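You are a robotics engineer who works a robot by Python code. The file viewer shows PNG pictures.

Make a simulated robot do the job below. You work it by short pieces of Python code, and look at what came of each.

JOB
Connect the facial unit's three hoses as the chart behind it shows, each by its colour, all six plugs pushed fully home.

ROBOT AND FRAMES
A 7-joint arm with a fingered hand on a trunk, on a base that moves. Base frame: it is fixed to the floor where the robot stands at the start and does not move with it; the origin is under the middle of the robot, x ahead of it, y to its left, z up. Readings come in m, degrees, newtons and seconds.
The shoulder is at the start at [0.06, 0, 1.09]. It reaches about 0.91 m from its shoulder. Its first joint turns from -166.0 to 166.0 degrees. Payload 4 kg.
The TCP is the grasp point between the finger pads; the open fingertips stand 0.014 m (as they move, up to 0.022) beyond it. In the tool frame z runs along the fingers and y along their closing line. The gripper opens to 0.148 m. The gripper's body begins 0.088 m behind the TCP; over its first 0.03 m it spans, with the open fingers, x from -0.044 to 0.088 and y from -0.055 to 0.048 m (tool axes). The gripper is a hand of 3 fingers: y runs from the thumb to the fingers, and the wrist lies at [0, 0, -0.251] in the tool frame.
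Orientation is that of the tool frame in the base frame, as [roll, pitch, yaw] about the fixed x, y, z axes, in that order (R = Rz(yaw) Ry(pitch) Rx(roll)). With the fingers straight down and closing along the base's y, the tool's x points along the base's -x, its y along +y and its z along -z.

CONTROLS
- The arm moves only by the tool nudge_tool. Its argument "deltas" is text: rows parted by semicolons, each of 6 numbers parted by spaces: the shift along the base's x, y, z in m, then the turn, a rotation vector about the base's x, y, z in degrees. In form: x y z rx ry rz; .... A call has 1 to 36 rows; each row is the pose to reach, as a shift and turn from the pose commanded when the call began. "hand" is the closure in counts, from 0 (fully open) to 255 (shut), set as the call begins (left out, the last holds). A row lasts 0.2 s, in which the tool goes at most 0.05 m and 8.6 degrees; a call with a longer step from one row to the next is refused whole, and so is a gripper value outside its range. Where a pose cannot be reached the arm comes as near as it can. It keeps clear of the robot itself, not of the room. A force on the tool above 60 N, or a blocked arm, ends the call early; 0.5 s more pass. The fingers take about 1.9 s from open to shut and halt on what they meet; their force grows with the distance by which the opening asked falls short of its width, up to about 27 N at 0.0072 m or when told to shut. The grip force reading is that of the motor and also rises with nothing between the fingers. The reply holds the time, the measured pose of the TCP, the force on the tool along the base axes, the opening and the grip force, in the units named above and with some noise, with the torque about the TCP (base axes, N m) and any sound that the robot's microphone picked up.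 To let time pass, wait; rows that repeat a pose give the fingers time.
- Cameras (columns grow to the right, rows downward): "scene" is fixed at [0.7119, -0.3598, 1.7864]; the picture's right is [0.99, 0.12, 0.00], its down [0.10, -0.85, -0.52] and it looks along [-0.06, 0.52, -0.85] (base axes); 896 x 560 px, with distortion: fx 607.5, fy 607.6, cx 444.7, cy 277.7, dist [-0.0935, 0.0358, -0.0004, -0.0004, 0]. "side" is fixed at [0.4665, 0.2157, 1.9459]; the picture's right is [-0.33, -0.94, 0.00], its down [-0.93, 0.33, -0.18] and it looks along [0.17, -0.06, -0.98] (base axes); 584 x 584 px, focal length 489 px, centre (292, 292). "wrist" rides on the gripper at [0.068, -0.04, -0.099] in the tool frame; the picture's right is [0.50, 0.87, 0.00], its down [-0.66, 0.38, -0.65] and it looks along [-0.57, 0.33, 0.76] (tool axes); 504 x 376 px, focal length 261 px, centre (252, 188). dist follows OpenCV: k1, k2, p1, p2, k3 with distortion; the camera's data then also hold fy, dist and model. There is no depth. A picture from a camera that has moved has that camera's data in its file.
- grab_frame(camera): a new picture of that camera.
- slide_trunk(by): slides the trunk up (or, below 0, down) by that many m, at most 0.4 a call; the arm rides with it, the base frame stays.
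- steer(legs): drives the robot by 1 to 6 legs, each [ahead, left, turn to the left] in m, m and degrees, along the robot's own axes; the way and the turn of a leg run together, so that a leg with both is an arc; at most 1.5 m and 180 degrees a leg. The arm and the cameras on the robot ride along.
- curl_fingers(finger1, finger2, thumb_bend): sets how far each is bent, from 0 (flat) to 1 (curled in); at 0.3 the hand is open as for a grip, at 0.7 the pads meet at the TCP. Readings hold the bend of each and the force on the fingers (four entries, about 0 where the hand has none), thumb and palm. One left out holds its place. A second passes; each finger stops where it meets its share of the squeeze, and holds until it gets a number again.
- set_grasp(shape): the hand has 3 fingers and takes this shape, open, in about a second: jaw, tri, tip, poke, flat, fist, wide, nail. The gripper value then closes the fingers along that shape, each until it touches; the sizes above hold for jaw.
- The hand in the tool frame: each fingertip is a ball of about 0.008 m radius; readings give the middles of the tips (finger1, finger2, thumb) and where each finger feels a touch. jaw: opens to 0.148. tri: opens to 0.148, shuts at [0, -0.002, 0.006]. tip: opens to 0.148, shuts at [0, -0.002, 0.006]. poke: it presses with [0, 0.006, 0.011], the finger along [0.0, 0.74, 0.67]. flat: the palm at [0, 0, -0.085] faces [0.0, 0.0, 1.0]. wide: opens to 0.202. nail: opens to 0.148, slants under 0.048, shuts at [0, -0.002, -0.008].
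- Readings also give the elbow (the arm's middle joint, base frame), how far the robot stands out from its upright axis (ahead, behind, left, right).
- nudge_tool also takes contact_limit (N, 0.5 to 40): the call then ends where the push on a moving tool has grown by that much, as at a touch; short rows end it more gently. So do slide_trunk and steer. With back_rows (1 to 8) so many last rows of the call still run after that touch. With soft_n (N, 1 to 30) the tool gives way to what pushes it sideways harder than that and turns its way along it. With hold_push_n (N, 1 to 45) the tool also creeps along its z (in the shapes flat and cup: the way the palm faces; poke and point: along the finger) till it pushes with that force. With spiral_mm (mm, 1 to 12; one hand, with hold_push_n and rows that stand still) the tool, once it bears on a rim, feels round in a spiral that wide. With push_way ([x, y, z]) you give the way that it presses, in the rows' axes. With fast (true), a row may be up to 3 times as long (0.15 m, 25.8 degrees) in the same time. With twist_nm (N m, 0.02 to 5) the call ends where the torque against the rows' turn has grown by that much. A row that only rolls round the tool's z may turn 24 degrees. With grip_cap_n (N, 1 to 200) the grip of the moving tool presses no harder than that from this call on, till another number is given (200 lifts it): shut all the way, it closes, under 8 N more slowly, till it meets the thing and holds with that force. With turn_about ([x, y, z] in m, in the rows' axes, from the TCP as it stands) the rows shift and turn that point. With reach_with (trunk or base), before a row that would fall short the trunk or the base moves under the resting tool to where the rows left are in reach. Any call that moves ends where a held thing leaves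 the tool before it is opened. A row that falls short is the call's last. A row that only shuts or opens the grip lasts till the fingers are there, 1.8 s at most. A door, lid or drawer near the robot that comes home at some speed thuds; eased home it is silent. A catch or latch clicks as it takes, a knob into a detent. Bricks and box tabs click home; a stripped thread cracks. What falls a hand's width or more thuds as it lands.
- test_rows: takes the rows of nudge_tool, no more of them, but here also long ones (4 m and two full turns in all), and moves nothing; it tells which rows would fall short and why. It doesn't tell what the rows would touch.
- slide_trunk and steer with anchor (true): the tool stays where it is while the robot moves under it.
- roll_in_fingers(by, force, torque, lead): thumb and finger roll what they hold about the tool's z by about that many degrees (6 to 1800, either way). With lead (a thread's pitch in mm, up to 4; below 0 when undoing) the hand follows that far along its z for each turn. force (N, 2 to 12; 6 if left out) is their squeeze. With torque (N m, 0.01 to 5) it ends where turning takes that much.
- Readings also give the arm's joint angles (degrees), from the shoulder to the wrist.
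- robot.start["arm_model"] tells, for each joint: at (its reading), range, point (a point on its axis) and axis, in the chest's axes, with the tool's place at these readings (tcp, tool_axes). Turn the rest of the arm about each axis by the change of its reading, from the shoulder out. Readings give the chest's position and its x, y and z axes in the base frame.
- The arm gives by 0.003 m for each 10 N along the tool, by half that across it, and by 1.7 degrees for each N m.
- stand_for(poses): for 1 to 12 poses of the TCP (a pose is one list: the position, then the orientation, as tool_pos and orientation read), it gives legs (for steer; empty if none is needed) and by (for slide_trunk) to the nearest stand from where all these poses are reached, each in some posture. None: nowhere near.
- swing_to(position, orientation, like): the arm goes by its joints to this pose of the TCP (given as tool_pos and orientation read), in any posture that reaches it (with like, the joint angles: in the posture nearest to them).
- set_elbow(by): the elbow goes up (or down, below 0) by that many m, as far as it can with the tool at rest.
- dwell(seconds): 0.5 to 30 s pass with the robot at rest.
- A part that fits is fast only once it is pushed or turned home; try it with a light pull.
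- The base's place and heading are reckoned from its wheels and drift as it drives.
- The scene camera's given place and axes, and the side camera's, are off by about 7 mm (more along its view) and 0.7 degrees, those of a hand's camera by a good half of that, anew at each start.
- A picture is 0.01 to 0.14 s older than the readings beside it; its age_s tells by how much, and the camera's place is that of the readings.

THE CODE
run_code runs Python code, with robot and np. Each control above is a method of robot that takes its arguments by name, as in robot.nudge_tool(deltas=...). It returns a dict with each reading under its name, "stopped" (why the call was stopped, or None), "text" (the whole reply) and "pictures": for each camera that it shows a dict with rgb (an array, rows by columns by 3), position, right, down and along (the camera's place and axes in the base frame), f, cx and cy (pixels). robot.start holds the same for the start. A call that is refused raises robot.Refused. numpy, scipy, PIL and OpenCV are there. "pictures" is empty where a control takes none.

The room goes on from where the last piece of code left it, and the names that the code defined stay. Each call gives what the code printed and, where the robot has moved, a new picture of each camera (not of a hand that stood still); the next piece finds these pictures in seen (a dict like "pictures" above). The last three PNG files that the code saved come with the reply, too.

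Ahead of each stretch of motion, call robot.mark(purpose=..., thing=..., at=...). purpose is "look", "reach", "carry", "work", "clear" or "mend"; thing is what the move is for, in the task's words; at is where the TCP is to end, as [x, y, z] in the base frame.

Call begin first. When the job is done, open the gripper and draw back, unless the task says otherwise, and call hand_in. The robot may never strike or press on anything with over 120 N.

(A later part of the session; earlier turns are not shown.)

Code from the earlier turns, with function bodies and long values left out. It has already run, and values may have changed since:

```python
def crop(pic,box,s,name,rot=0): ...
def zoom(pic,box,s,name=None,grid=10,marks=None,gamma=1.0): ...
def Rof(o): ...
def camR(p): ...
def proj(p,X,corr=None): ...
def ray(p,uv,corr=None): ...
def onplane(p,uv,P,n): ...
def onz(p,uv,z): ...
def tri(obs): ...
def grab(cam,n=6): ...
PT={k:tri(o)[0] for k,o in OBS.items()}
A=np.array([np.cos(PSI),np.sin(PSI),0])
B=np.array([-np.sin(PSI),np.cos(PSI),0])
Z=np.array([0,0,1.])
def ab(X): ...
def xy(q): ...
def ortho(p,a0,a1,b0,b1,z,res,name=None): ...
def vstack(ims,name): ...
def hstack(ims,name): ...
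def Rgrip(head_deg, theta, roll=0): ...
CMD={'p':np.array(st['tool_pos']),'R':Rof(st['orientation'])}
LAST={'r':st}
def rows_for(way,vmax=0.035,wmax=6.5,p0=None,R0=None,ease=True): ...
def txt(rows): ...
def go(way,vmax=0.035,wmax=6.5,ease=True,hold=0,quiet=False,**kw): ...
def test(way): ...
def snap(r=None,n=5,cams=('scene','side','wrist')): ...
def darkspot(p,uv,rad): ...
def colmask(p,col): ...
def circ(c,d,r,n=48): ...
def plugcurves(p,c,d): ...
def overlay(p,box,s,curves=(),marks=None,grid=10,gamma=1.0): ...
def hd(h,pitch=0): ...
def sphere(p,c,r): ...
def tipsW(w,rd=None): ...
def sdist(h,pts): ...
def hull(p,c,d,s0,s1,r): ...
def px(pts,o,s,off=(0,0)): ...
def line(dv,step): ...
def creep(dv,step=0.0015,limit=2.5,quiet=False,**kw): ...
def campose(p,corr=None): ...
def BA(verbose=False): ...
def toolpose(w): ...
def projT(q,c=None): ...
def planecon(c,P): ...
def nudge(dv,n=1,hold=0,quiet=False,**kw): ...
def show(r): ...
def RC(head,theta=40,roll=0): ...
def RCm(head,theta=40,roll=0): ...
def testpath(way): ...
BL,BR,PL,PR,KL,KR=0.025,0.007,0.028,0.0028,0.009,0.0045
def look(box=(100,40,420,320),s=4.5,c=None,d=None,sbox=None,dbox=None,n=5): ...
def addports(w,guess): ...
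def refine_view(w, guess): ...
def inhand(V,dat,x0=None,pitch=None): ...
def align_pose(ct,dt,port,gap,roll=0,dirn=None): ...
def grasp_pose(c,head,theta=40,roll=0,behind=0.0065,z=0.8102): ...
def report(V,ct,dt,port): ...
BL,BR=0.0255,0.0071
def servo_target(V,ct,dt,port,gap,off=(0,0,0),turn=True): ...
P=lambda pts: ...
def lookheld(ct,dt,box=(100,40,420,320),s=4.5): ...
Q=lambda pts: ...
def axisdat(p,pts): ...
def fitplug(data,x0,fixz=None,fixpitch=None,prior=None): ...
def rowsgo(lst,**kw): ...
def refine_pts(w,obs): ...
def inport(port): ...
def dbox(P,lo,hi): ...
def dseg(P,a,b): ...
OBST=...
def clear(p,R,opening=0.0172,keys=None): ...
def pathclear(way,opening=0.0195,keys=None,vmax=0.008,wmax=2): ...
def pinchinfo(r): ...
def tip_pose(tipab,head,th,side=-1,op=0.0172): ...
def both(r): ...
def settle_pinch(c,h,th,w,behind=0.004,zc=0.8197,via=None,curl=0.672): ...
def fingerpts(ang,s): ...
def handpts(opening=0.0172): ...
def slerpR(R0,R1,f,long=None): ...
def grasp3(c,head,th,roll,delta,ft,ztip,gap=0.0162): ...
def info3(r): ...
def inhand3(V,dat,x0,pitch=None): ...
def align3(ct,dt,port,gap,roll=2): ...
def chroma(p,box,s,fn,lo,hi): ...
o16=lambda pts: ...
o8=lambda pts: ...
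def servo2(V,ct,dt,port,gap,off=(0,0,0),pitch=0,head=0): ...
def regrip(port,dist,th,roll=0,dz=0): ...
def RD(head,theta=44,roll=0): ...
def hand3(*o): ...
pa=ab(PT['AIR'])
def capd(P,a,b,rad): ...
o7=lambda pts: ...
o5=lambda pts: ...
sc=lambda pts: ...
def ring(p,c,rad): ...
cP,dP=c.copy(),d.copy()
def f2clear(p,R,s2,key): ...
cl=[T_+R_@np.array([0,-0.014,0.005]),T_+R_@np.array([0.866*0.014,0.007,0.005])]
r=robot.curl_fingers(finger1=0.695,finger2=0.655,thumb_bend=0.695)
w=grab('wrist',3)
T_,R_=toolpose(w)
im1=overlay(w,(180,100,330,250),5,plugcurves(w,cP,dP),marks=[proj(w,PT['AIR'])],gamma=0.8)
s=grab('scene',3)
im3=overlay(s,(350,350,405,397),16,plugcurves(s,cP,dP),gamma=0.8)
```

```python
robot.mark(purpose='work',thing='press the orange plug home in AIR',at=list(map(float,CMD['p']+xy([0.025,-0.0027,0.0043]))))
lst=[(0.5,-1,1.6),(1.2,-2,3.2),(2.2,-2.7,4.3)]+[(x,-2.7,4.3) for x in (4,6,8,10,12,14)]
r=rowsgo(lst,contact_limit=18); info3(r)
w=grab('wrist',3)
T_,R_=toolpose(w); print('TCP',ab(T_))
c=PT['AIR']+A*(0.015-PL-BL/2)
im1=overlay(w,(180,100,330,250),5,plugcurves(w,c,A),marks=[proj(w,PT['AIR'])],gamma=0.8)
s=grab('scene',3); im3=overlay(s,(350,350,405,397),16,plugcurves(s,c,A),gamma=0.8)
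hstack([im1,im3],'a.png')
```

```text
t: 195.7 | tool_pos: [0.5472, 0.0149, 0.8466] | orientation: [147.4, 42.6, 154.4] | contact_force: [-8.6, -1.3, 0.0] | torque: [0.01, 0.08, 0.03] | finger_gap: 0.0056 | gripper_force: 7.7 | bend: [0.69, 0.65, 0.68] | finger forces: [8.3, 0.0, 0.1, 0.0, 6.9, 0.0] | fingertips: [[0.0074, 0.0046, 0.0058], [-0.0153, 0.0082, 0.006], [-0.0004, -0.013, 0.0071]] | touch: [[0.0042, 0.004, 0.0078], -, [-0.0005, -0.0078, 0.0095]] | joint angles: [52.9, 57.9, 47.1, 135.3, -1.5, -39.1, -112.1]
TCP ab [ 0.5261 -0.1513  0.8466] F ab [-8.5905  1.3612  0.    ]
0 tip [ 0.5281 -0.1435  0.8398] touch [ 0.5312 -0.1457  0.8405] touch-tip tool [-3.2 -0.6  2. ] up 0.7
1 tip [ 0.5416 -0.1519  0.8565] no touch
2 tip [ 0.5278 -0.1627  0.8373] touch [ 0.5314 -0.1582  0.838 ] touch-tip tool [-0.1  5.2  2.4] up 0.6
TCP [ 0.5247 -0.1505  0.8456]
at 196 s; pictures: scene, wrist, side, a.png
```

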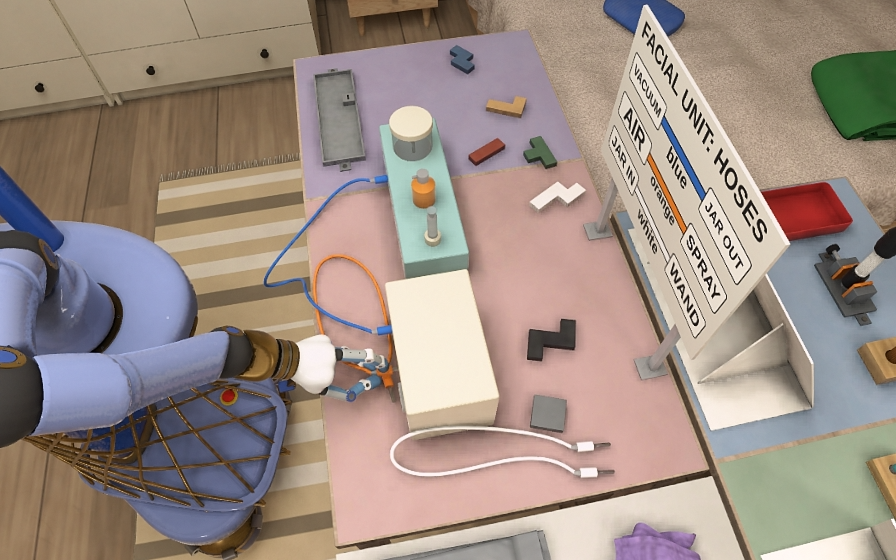

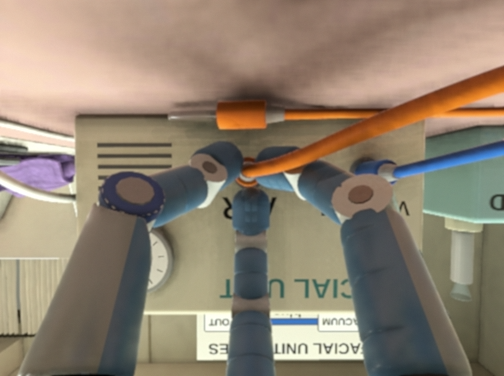

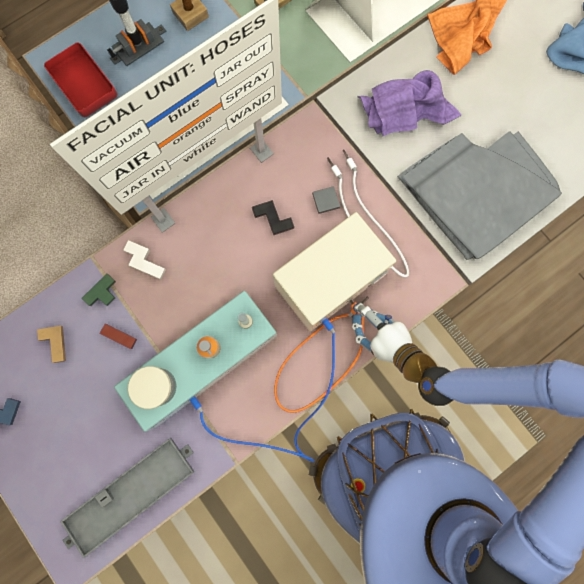

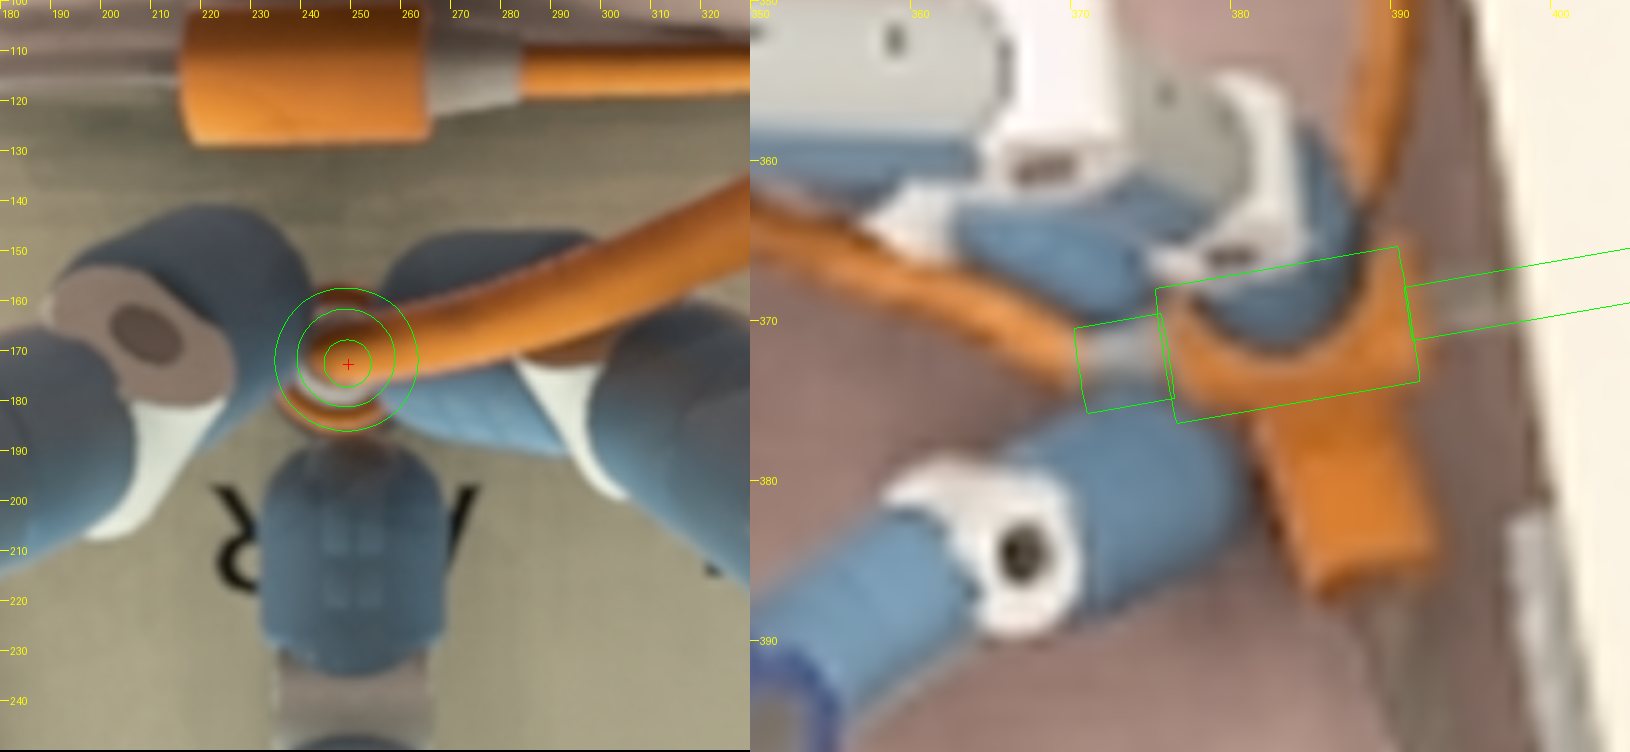

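```python
r=rowsgo([(x,0,0) for x in (2,4,6,8,10,12,14,16,17.5)],contact_limit=18); info3(r)
w=grab('wrist',3)
T_,R_=toolpose(w); print('TCP',ab(T_))
c=PT['AIR']+A*(0.028-PL-BL/2)
im1=overlay(w,(180,100,330,250),5,plugcurves(w,c,A),marks=[proj(w,PT['AIR'])],gamma=0.8)
s=grab('scene',3); im3=overlay(s,(355,345,410,392),16,plugcurves(s,c,A),gamma=0.8)
hstack([im1,im3],'a.png')
```

```text
t: 198.0 | tool_pos: [0.5602, 0.0186, 0.847] | orientation: [147.6, 42.4, 154.4] | contact_force: [-19.4, -7.1, -0.3] | torque: [-0.04, 0.15, -0.06] | finger_gap: 0.0065 | gripper_force: 11.4 | bend: [0.68, 0.65, 0.68] | finger forces: [8.5, 0.0, 0.1, 0.0, 13.9, 0.0] | fingertips: [[0.0107, 0.005, 0.0063], [-0.0152, 0.0093, 0.0057], [-0.0004, -0.013, 0.0071]] | touch: [[0.0062, 0.0043, 0.0092], -, [-0.0009, -0.0098, 0.0086]] | joint angles: [50.6, 57.7, 46.8, 133.0, 0.1, -37.9, -111.7] | heard: snap
TCP ab [ 0.5396 -0.1517  0.847 ] F ab [-20.6387  -0.9017  -0.3   ]
0 tip [ 0.5403 -0.1419  0.8378] touch [ 0.5448 -0.1448  0.8388] touch-tip tool [-4.5 -0.7  2.9] up 0.9
1 tip [ 0.5552 -0.1513  0.8574] no touch
2 tip [ 0.5413 -0.1631  0.8377] touch [ 0.5437 -0.1606  0.8384] touch-tip tool [-0.5  3.2  1.5] up 0.7
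TCP [ 0.5379 -0.1522  0.8455]
at 198 s; pictures: scene, wrist, side, a.png
```

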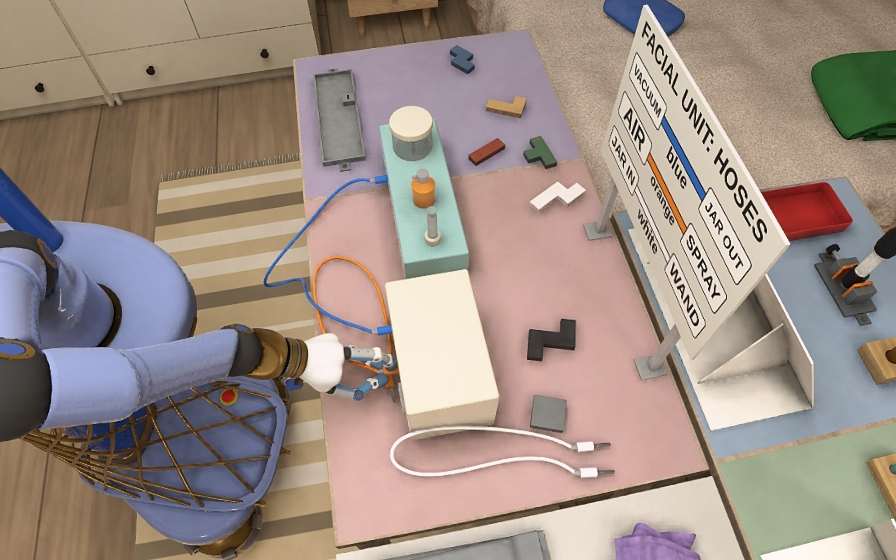

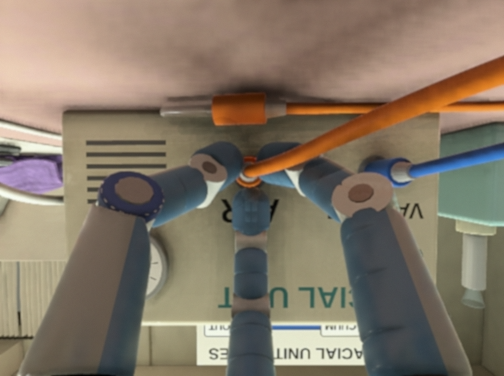

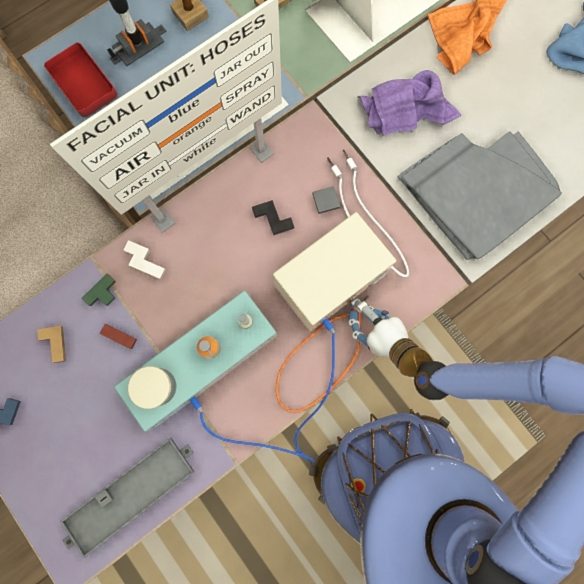

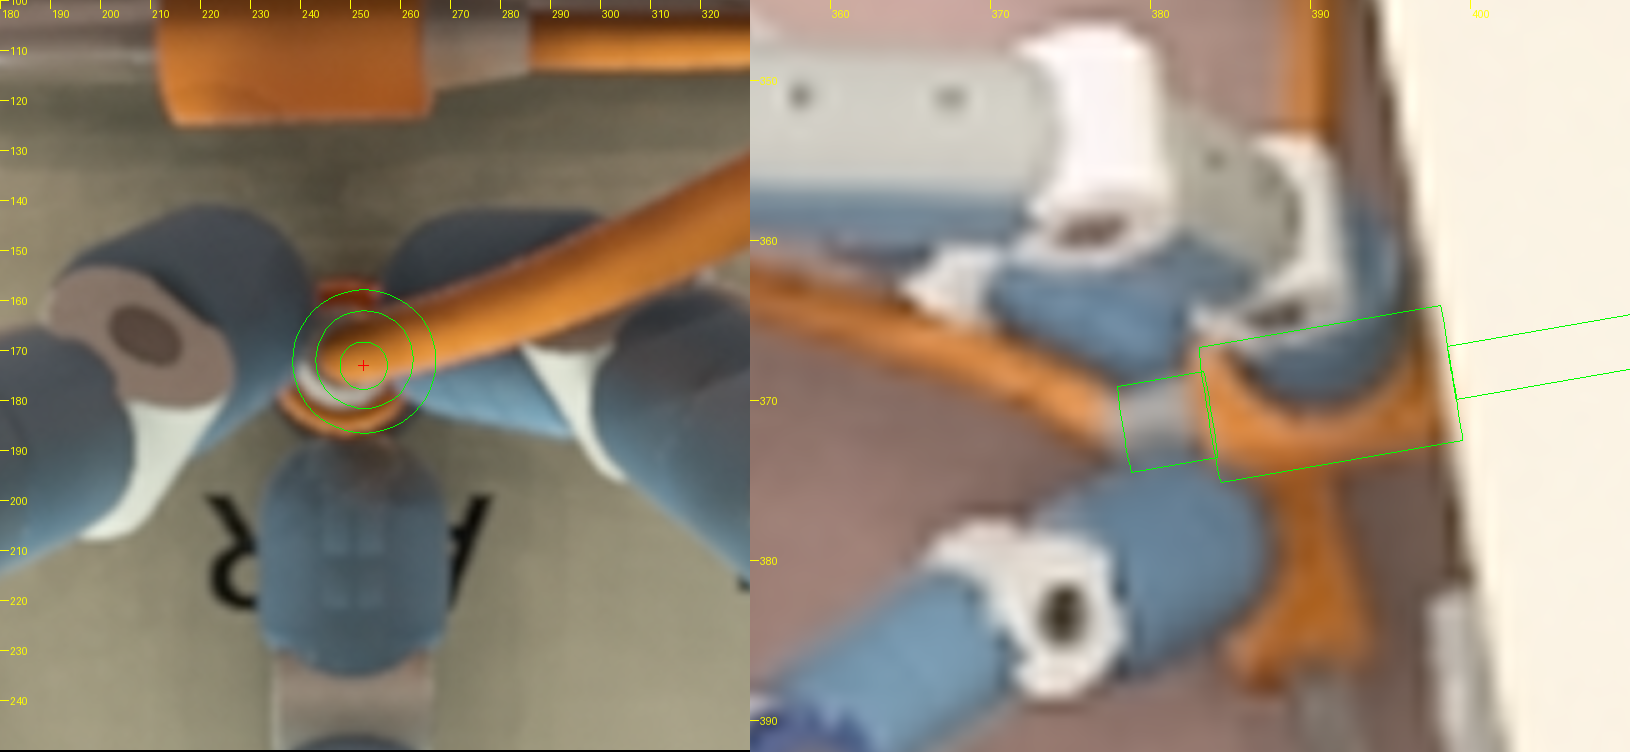

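```python
robot.mark(purpose='work',thing='light pull on the orange plug in AIR',at=list(map(float,CMD['p']-A*0.008)))
r=rowsgo([(-3,0,0),(-6,0,0),(-8,0,0),(-8,0,0),(-8,0,0)])
robot.mark(purpose='clear',thing='orange plug in AIR',at=list(map(float,CMD['p'])))
r=robot.curl_fingers(finger1=0.60,thumb_bend=0.60); LAST['r']=r; show(r)
V=snap(n=5); w=V['wrist']; s=V['scene']
cv=PT['VAC']+A*(0.028-PL-BL/2)
im3=overlay(s,(365,315,410,390),12,plugcurves(s,c,A)+plugcurves(s,cv,A),gamma=0.8)
im1=overlay(w,(180,100,420,250),4,plugcurves(w,c,A)+plugcurves(w,cv,A),gamma=0.8)
hstack([im1,im3],'a.png')
```

```text
t: 199.2 | tool_pos: [0.5578, 0.0165, 0.845] | orientation: [147.5, 42.8, 154.3] | contact_force: [-8.8, -5.8, -0.8] | mean force: [-8.42, -6.61, -0.81] | torque: [0.0, 0.08, 0.08] | finger_gap: 0.0045 | gripper_force: 12.0 | bend: [0.67, 0.65, 0.7] | finger forces: [11.5, 0.3, 0.0, 0.0, 11.3, 0.1] | fingertips: [[0.0095, 0.0079, 0.0078], [-0.0152, 0.0093, 0.0057], [0.0005, -0.0087, 0.0067]] | touch: [[0.0045, 0.0068, 0.0106], -, [0.0002, -0.0032, 0.0077]] | joint angles: [52.0, 58.2, 47.3, 133.7, -0.5, -38.3, -112.6]
TCP ab [ 0.5367 -0.1529  0.845 ] F ab [-10.0245  -3.7546  -0.81  ]
t: 200.3 | tool_pos: [0.5599, 0.0192, 0.8458] | orientation: [147.3, 43.0, 154.3] | contact_force: [0.3, 0.9, -0.1] | mean force: [-2.22, -1.74, -0.09] | torque: [-0.03, -0.01, -0.02] | finger_gap: 0.0316 | gripper_force: 0.3 | bend: [0.6, 0.65, 0.6] | finger forces: [0.1, 0.3, 0.0, 0.0, 0.1, 0.0] | fingertips: [[0.0201, 0.0145, 0.0088], [-0.0152, 0.0093, 0.0057], [0.0002, -0.0275, 0.0063]] | joint angles: [51.6, 58.4, 47.4, 133.3, -0.4, -38.4, -112.6]
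TCP ab [ 0.5395 -0.151   0.8458] F ab [-2.6422 -0.9873 -0.09  ]
at 200 s; pictures: scene, wrist, side, a.png
```

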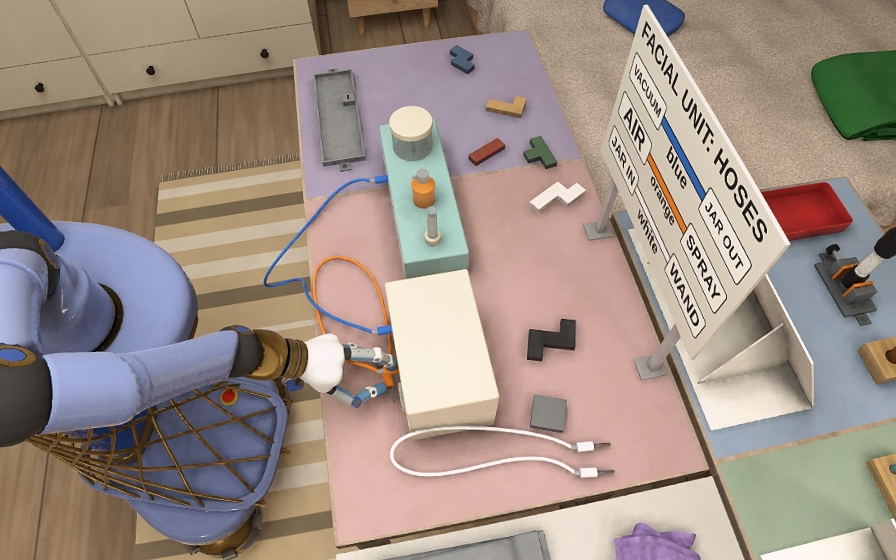

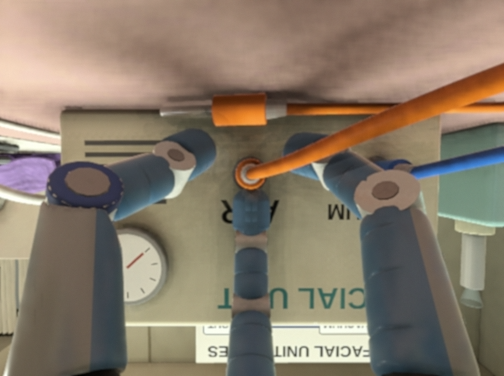

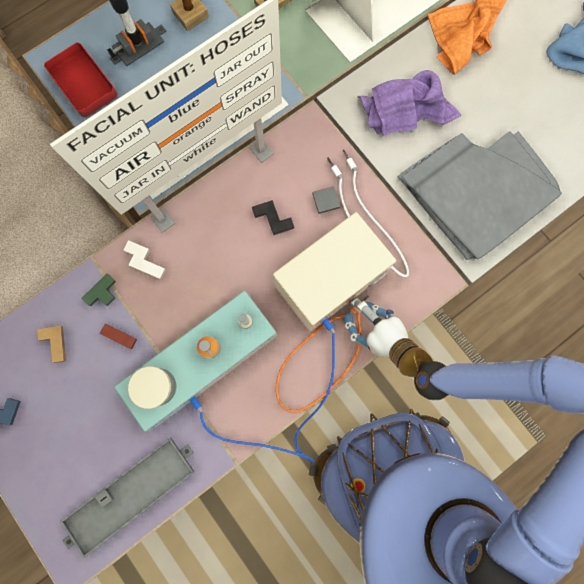

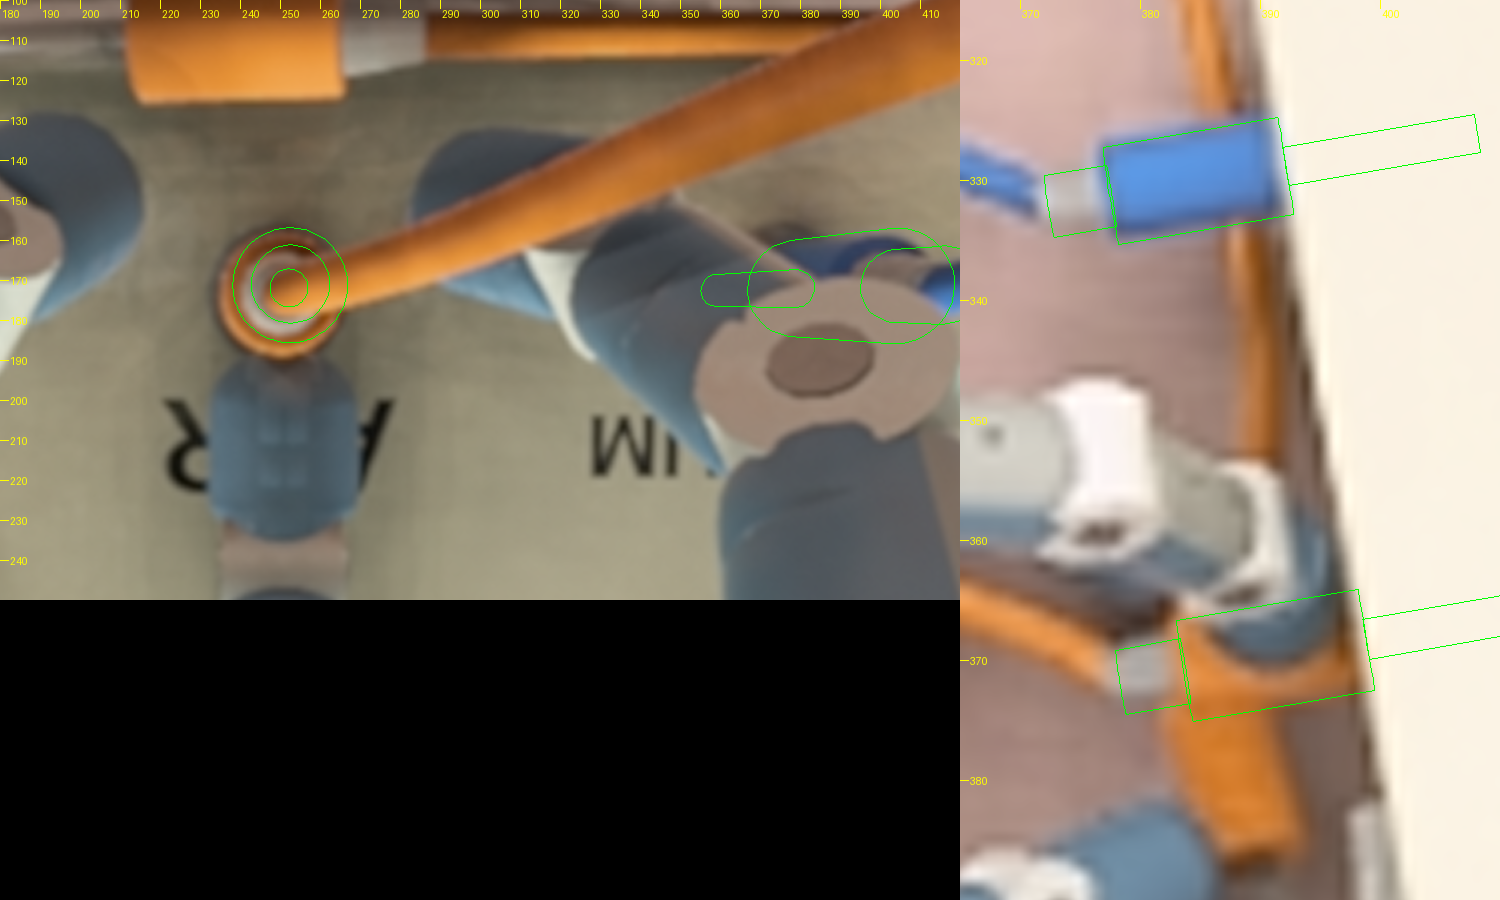

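```python
im1=ortho(V['scene'],0.38,0.66,-0.22,0.32,0.804,0.00033)
im2=ortho(V['side'],0.38,0.66,-0.22,0.32,0.804,0.00033)
vstack([im1,im2],'a.png')
print({k:None for k in OBST})
print(LAST['r']['text'])
```

```text
{'unit': None, 'teal': None, 'gauge': None, 'tops': None, 'vac': None, 'vacboot': None, 'inner': None, 'plug': None, 'table': None, 'plughome': None}
t: 200.3
tool_pos: [0.5599, 0.0192, 0.8458]
orientation: [147.3, 43.0, 154.3]
contact_force: [0.3, 0.9, -0.1]
mean force: [-2.22, -1.74, -0.09]
torque: [-0.03, -0.01, -0.02]
finger_gap: 0.0316
gripper_force: 0.3
shape: fingers
bend: [0.6, 0.65, 0.6]
finger forces: [0.1, 0.3, 0.0, 0.0, 0.1, 0.0]
fingertips: [[0.0201, 0.0145, 0.0088], [-0.0152, 0.0093, 0.0057], [0.0002, -0.0275, 0.0063]]
joint angles: [51.6, 58.4, 47.4, 133.3, -0.4, -38.4, -112.6]
elbow: [0.2663, -0.2179, 1.2472]
trunk travel left (down, up): [-0.526, 0.064]
robot x, y, heading: [0.0026, 0.0004, 0.0]
stands out: [0.587, 0.285, 0.329, 0.297]
chest position: [0.0004, 0.0006, 1.0954]
chest axes: [[1.0, 0.0001, 0.0], [-0.0001, 1.0, 0.0], [0.0, 0.0, 1.0]]
at 200 s; pictures: a.png
```

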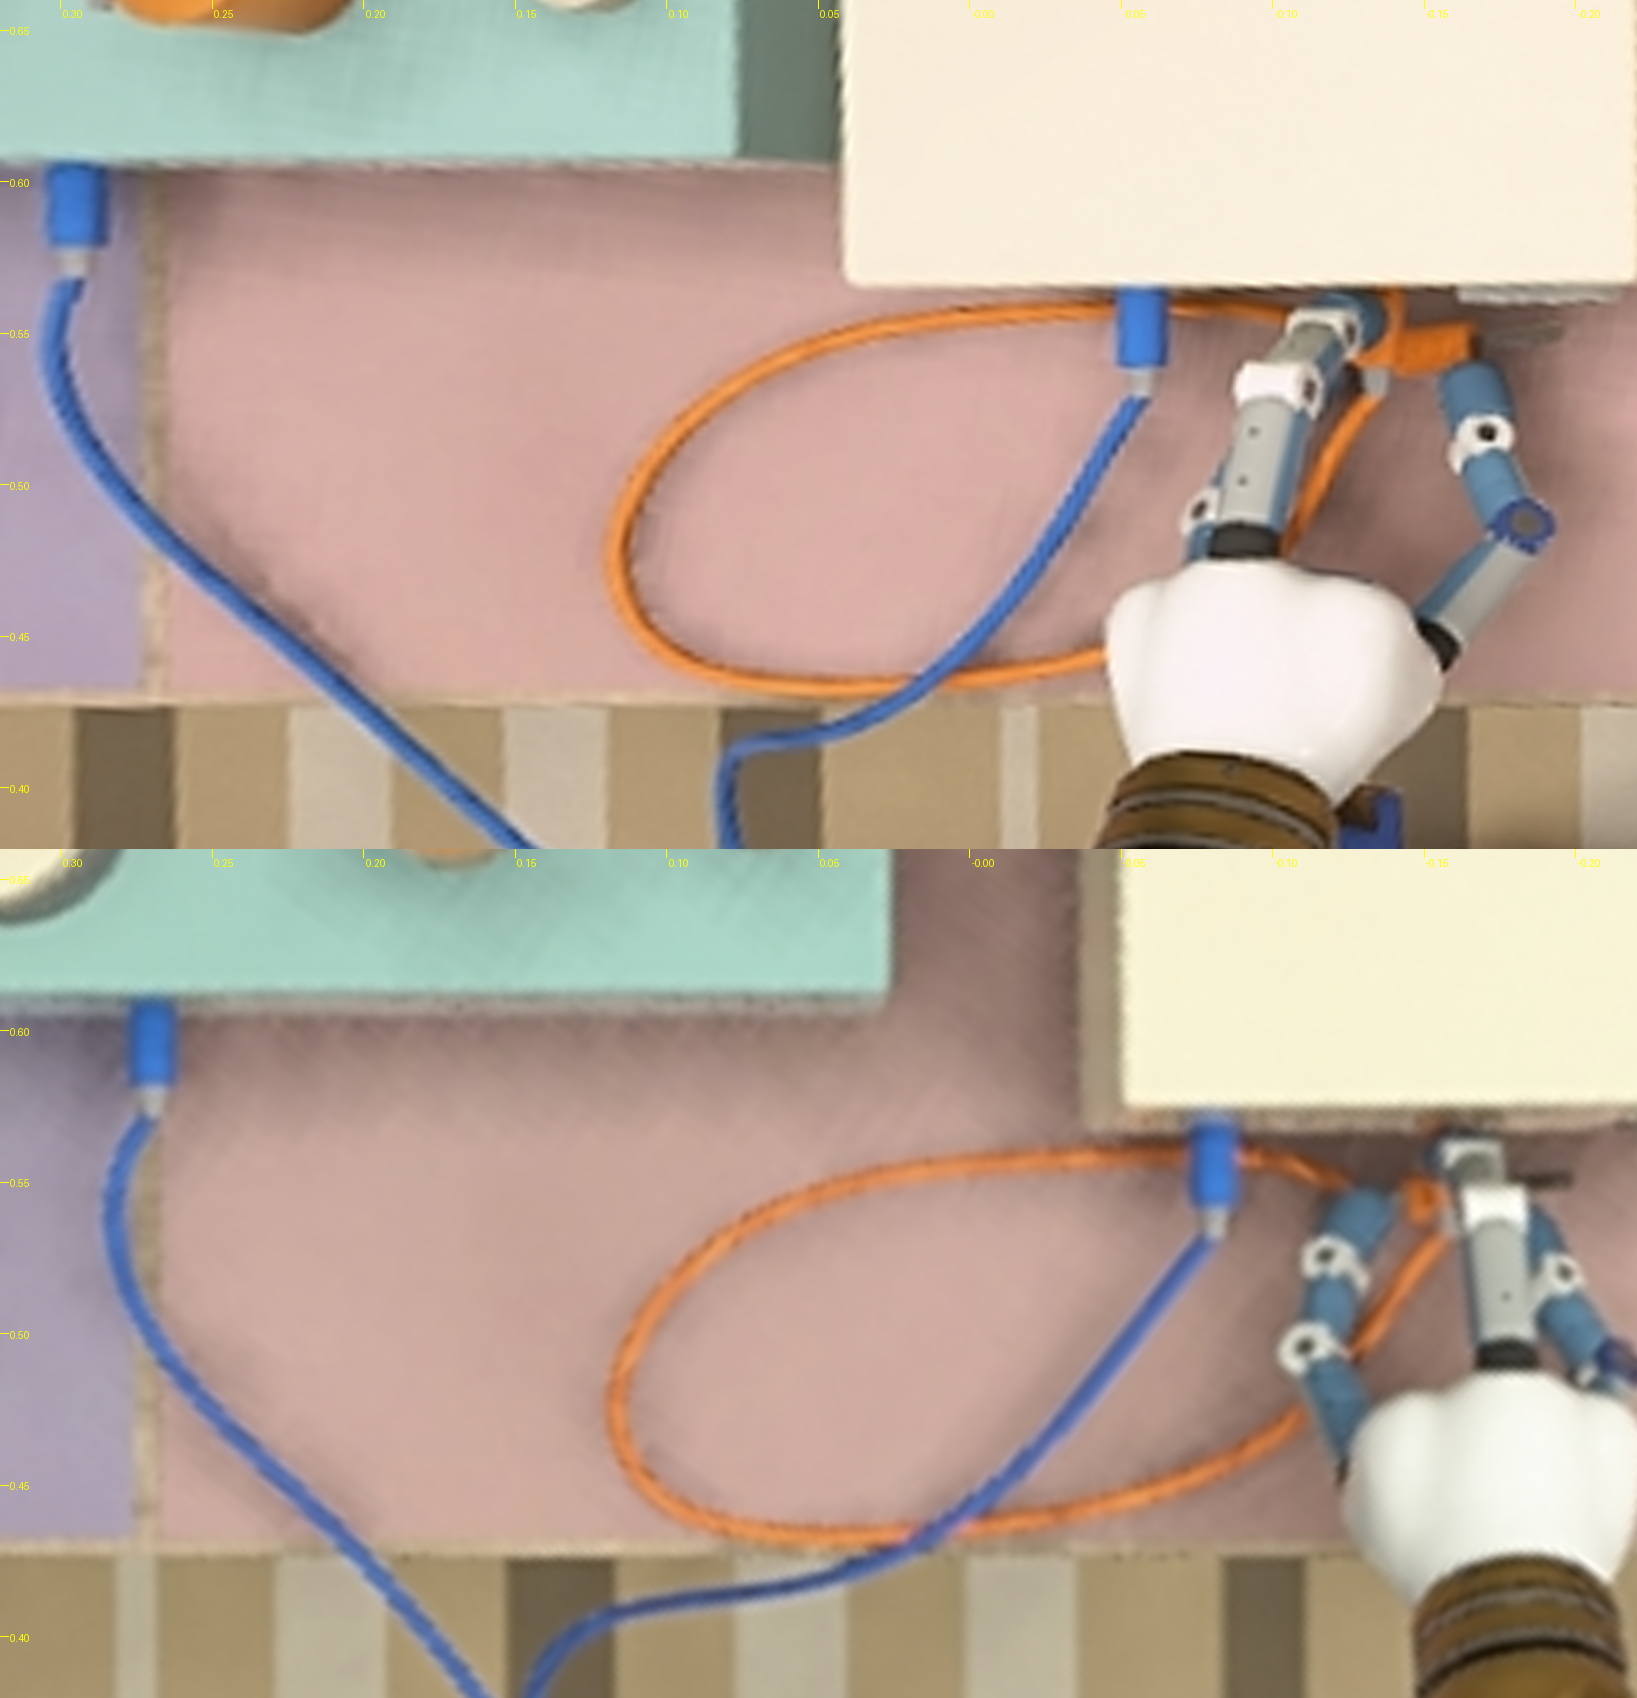

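```python
OBST['airplug']=lambda P: capd(P,pa-[0.030,0,0],pa-[0.002,0,0],0.0071)
Ph=np.array([0.5535,0.022,0.804]); hh=-81
Rh=Rgrip(hh,1,0)
pg=xy(Ph)-Rh@np.array([0,-0.003,0]); pg[2]=0.817
p0=CMD['p'].copy(); R0=CMD['R'].copy()
way=[(p0+xy([-0.008,0,0.022]),R0),(xy([0.505,-0.10,0.892]),slerpR(R0,Rh,0.25)),(xy([0.505,-0.01,0.89]),slerpR(R0,Rh,0.75)),(xy([0.545,0.024,0.858]),slerpR(R0,Rh,0.98)),(pg+Z*0.014,Rh)]
print(testpath(way)); print(pathclear(way,(0.025,0.021,0.025),['unit','teal','tops','gauge','vac','vacboot','airplug','table']))
print(ab(pg),clear(pg,Rh,(0.023,0.023),['unit','teal','tops','vac','vacboot','table']))
print(testpath([(pg,Rh),(pg+B*0.19,Rh)]), clear(pg+B*0.19-A*0.008,Rh,(0.023,0.023),['unit','teal','tops']))
```

```text
every row is in reach
{'unit': 5.0, 'teal': 14.4, 'gauge': 21.5, 'tops': 30.2, 'vac': 34.4, 'vacboot': 30.8, 'table': 15.6, 'airplug': 5.3}
[0.5565 0.0225 0.817 ] {'unit': 8.1, 'teal': 14.7, 'tops': 30.2, 'vac': 44.9, 'vacboot': 56.7, 'table': 1.7}
every row is in reach {'unit': 198.1, 'teal': 9.7, 'tops': 33.3}
at 200 s; pictures: scene, wrist, side
```

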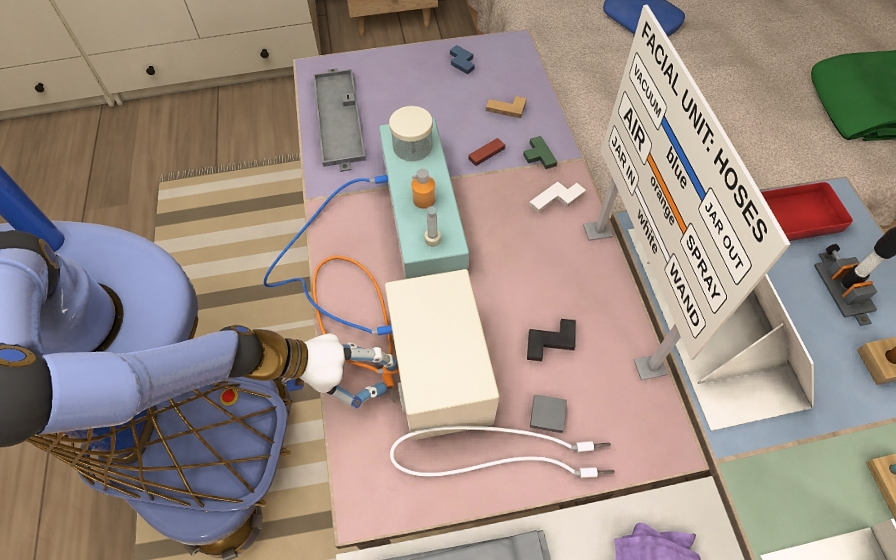

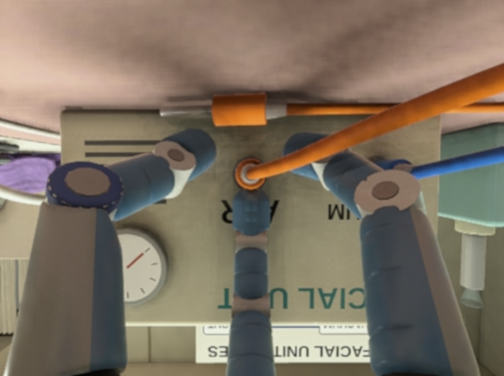

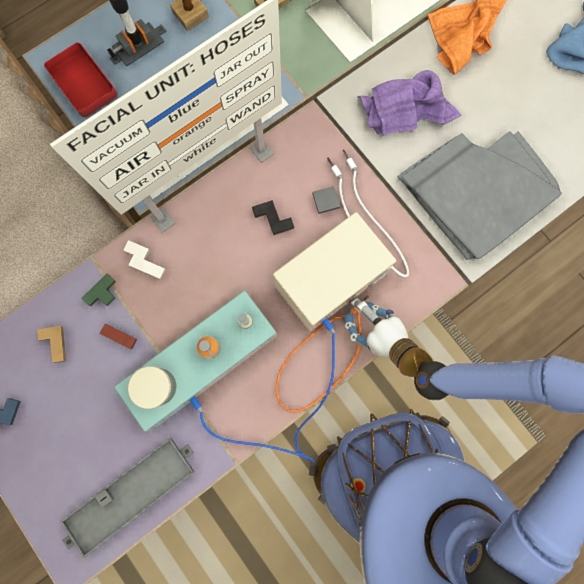

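```python
Ph=np.array([0.5528,0.026,0.804]); pg=xy(Ph)-Rh@np.array([0,-0.003,0]); pg[2]=0.817
robot.mark(purpose='clear',thing='orange plug in AIR',at=list(map(float,p0+xy([-0.014,0,0.026]))))
r=go([(p0+xy([-0.014,0,0.026]),R0)],vmax=0.012,ease=False)
if not r['stopped']:
    robot.mark(purpose='reach',thing='loose strand of the orange hose',at=list(map(float,pg)))
    way=[(xy([0.503,-0.10,0.892]),slerpR(R0,Rh,0.25)),(xy([0.505,-0.005,0.89]),slerpR(R0,Rh,0.75)),(xy([0.545,0.028,0.858]),slerpR(R0,Rh,0.98)),(pg+Z*0.014,Rh)]
    r=go(way,vmax=0.03,wmax=6.5,hand=205,hold=1)
V=snap(n=5); w=V['wrist']; T_,R_=toolpose(w); print('TCP cam',ab(T_))
vstack([ortho(V['wrist'],0.51,0.60,-0.06,0.08,0.804,0.0001),ortho(V['scene'],0.42,0.62,-0.22,0.2,0.804,0.0003)],'a.png')
```

```text
t: 201.5 | tool_pos: [0.5467, 0.0133, 0.8718] | orientation: [147.3, 43.0, 154.3] | contact_force: [-0.2, -0.1, 0.2] | torque: [0.02, -0.02, 0.01] | finger_gap: 0.0307 | gripper_force: 0.1 | bend: [0.6, 0.65, 0.61] | finger forces: [0.0, 0.0, 0.0, 0.0, 0.1, 0.0] | fingertips: [[0.0219, 0.0127, 0.006], [-0.0152, 0.0093, 0.0057], [0.0002, -0.0272, 0.0058]] | joint angles: [54.7, 52.9, 49.8, 137.0, 0.2, -36.6, -110.5]
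TCP ab [ 0.5251 -0.1526  0.8718] F ab [-0.2209 -0.0348  0.2   ]
t: 205.0 | tool_pos: [0.5189, 0.1953, 0.8302] | orientation: [-179.6, 1.0, 116.4] | contact_force: [0.1, 0.0, -0.1] | torque: [0.02, 0.0, -0.01] | finger_gap: 0.0281 | gripper_force: 0.0 | bend: [0.62, 0.62, 0.63] | finger forces: [0.0, 0.0, 0.0, 0.0, 0.0, 0.1] | fingertips: [[0.0199, 0.0108, 0.0061], [-0.0202, 0.0114, 0.0053], [-0.0004, -0.0209, 0.0057]] | joint angles: [8.1, 56.3, 46.4, 94.8, 129.1, -52.5, -147.2]
TCP ab [0.5537 0.0293 0.8302] F ab [ 0.0953 -0.0302 -0.1   ]
TCP cam [0.5539 0.0286 0.8303]
at 205 s; pictures: scene, wrist, side, a.png
```

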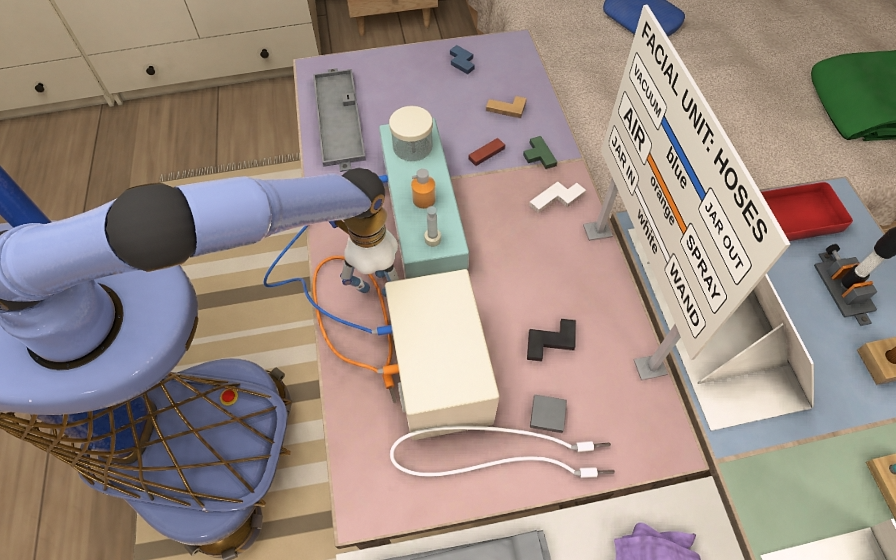

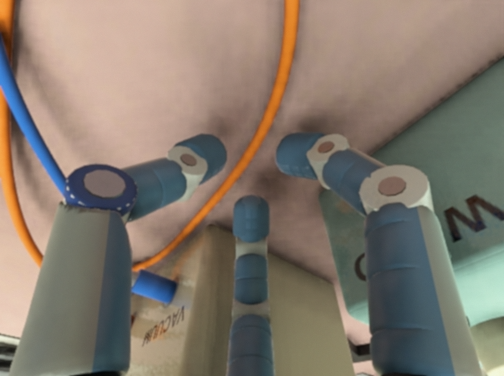

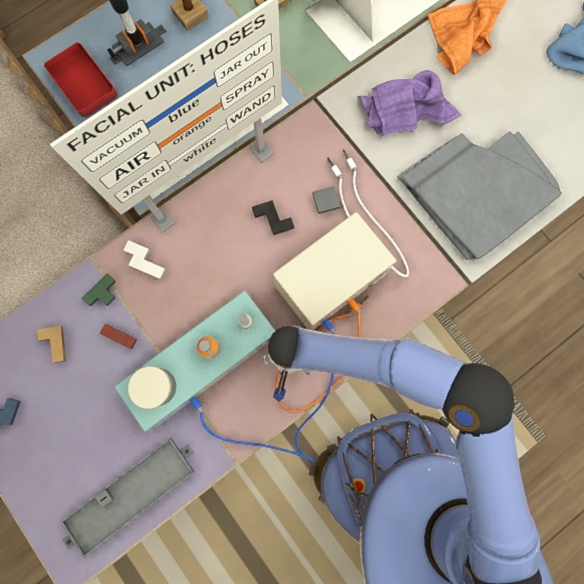

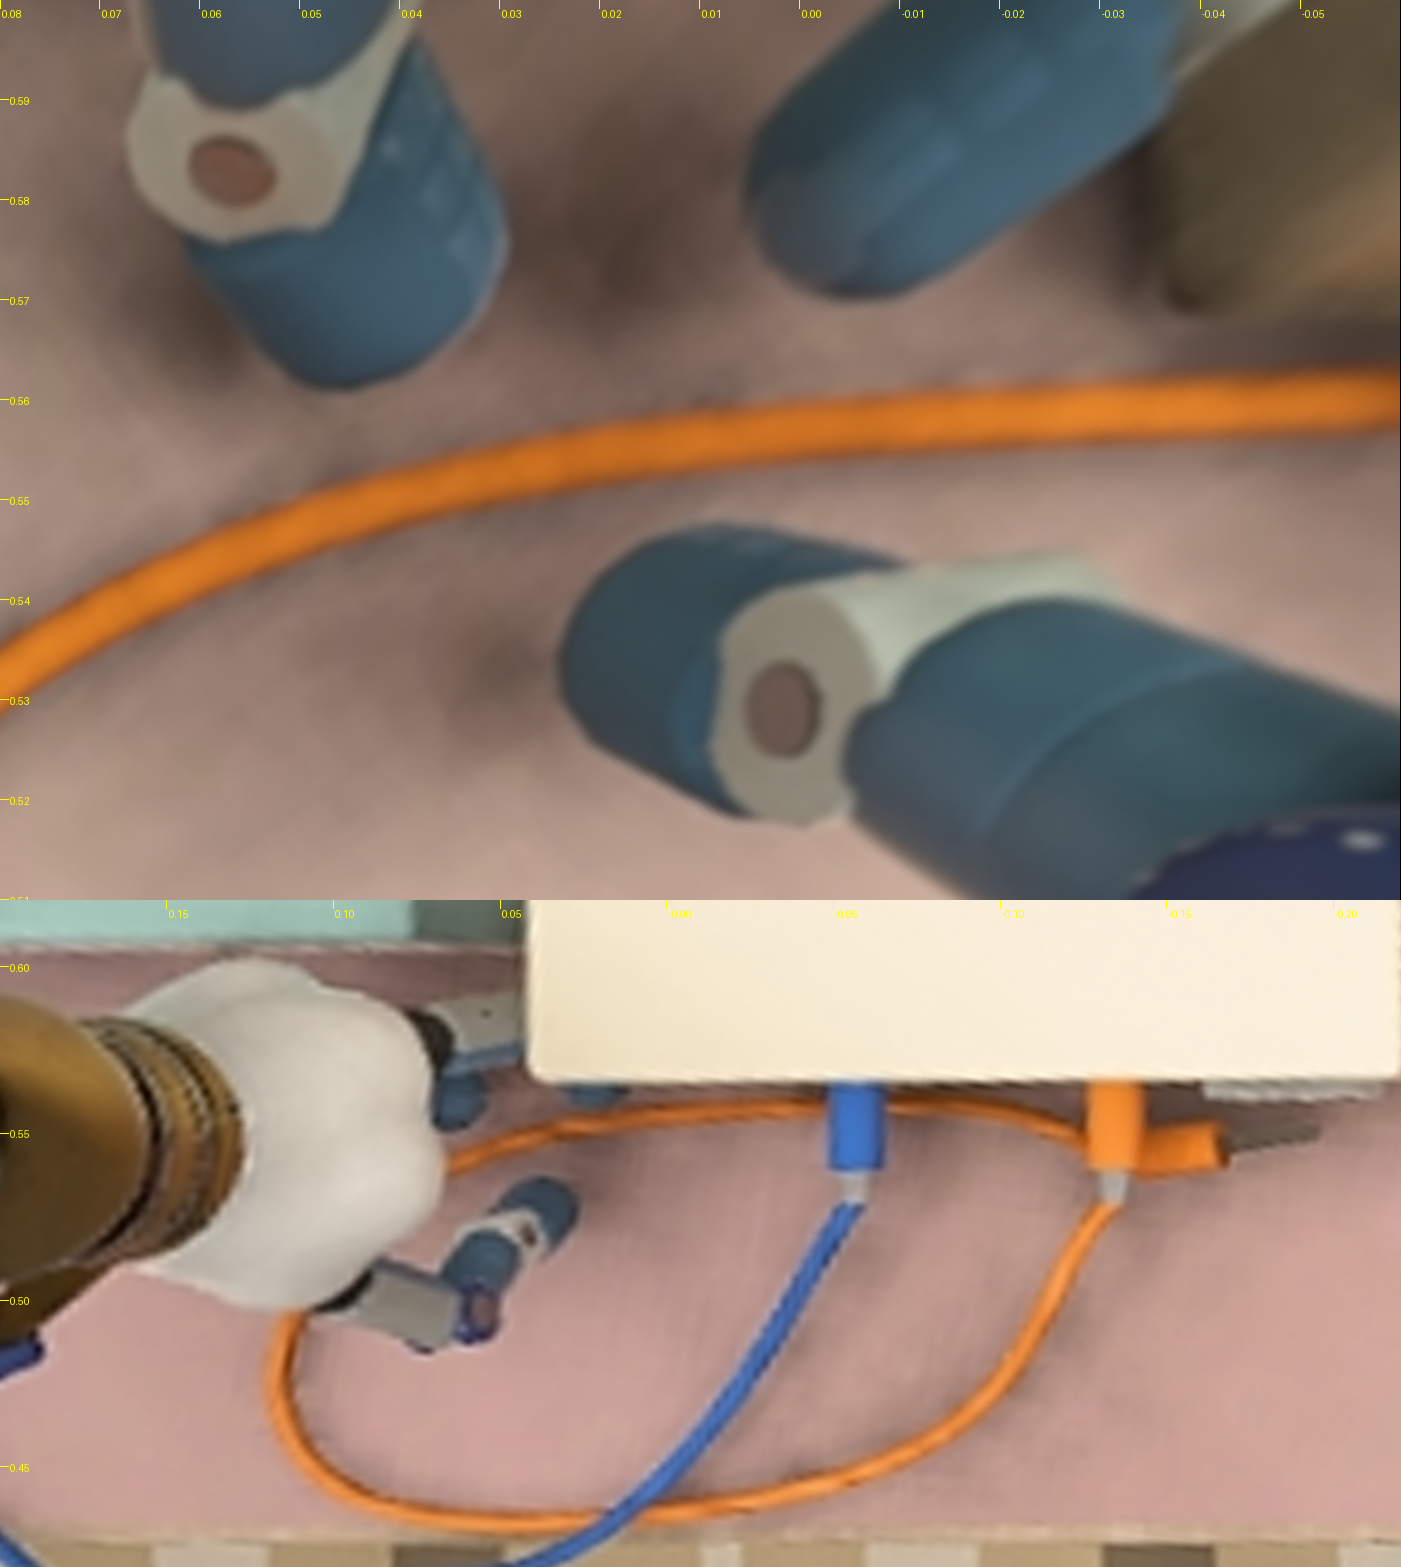

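```python
r=rowsgo([(1.5,0,-4),(2.4,0,-8),(2.4,0,-11),(2.4,0,-12.5),(2.4,0,-13.4)],contact_limit=3)
info3(r)
w=grab('wrist',3); print('TCP cam',ab(toolpose(w)[0]))
if not r['stopped']:
    r=robot.curl_fingers(finger1=0.68,finger2=0.68,thumb_bend=0.695); LAST['r']=r; show(r); info3(r)
w=grab('wrist',3); print('TCP cam',ab(toolpose(w)[0]))
zoom(w,(150,90,350,260),6,'a.png',gamma=0.8)
```

```text
t: 206.1 | tool_pos: [0.5236, 0.1957, 0.8186] | orientation: [-179.7, 1.0, 116.4] | contact_force: [-0.2, 0.5, -0.1] | torque: [-0.04, 0.02, -0.02] | finger_gap: 0.0281 | gripper_force: 0.1 | bend: [0.62, 0.62, 0.63] | finger forces: [0.0, 0.1, 0.0, 0.0, 0.0, 0.0] | fingertips: [[0.0199, 0.0108, 0.0061], [-0.0202, 0.0114, 0.0053], [-0.0004, -0.0209, 0.0057]] | joint angles: [7.4, 58.0, 45.5, 93.8, 128.0, -51.7, -146.9]
TCP ab [0.5583 0.0282 0.8186] F ab [-0.0395  0.5371 -0.1   ]
0 tip [0.5659 0.0494 0.8121] no touch
1 tip [0.5726 0.0099 0.8136] no touch
2 tip [0.5377 0.0245 0.813 ] no touch
TCP cam [0.5577 0.0284 0.817 ]
t: 207.0 | tool_pos: [0.5234, 0.1957, 0.8187] | orientation: [-179.7, 1.0, 116.4] | contact_force: [-0.6, -0.2, 0.0] | mean force: [-0.11, 0.24, -0.15] | torque: [0.0, 0.0, -0.05] | finger_gap: 0.0044 | gripper_force: 0.1 | bend: [0.68, 0.68, 0.69] | finger forces: [0.0, 0.1, 0.0, 0.0, 0.0, 0.0] | fingertips: [[0.0113, 0.0062, 0.0059], [-0.0103, 0.0066, 0.0067], [-0.0003, -0.0104, 0.0052]] | joint angles: [7.4, 58.0, 45.5, 93.9, 128.0, -51.7, -146.9]
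TCP ab [0.5581 0.0283 0.8187] F ab [-0.0323  0.262  -0.15  ]
0 tip [0.5625 0.0403 0.8126] no touch
1 tip [0.5662 0.019  0.8121] no touch
2 tip [0.5478 0.0263 0.8136] no touch
TCP cam [0.5575 0.0285 0.8171]
at 207 s; pictures: scene, wrist, side, a.png
```

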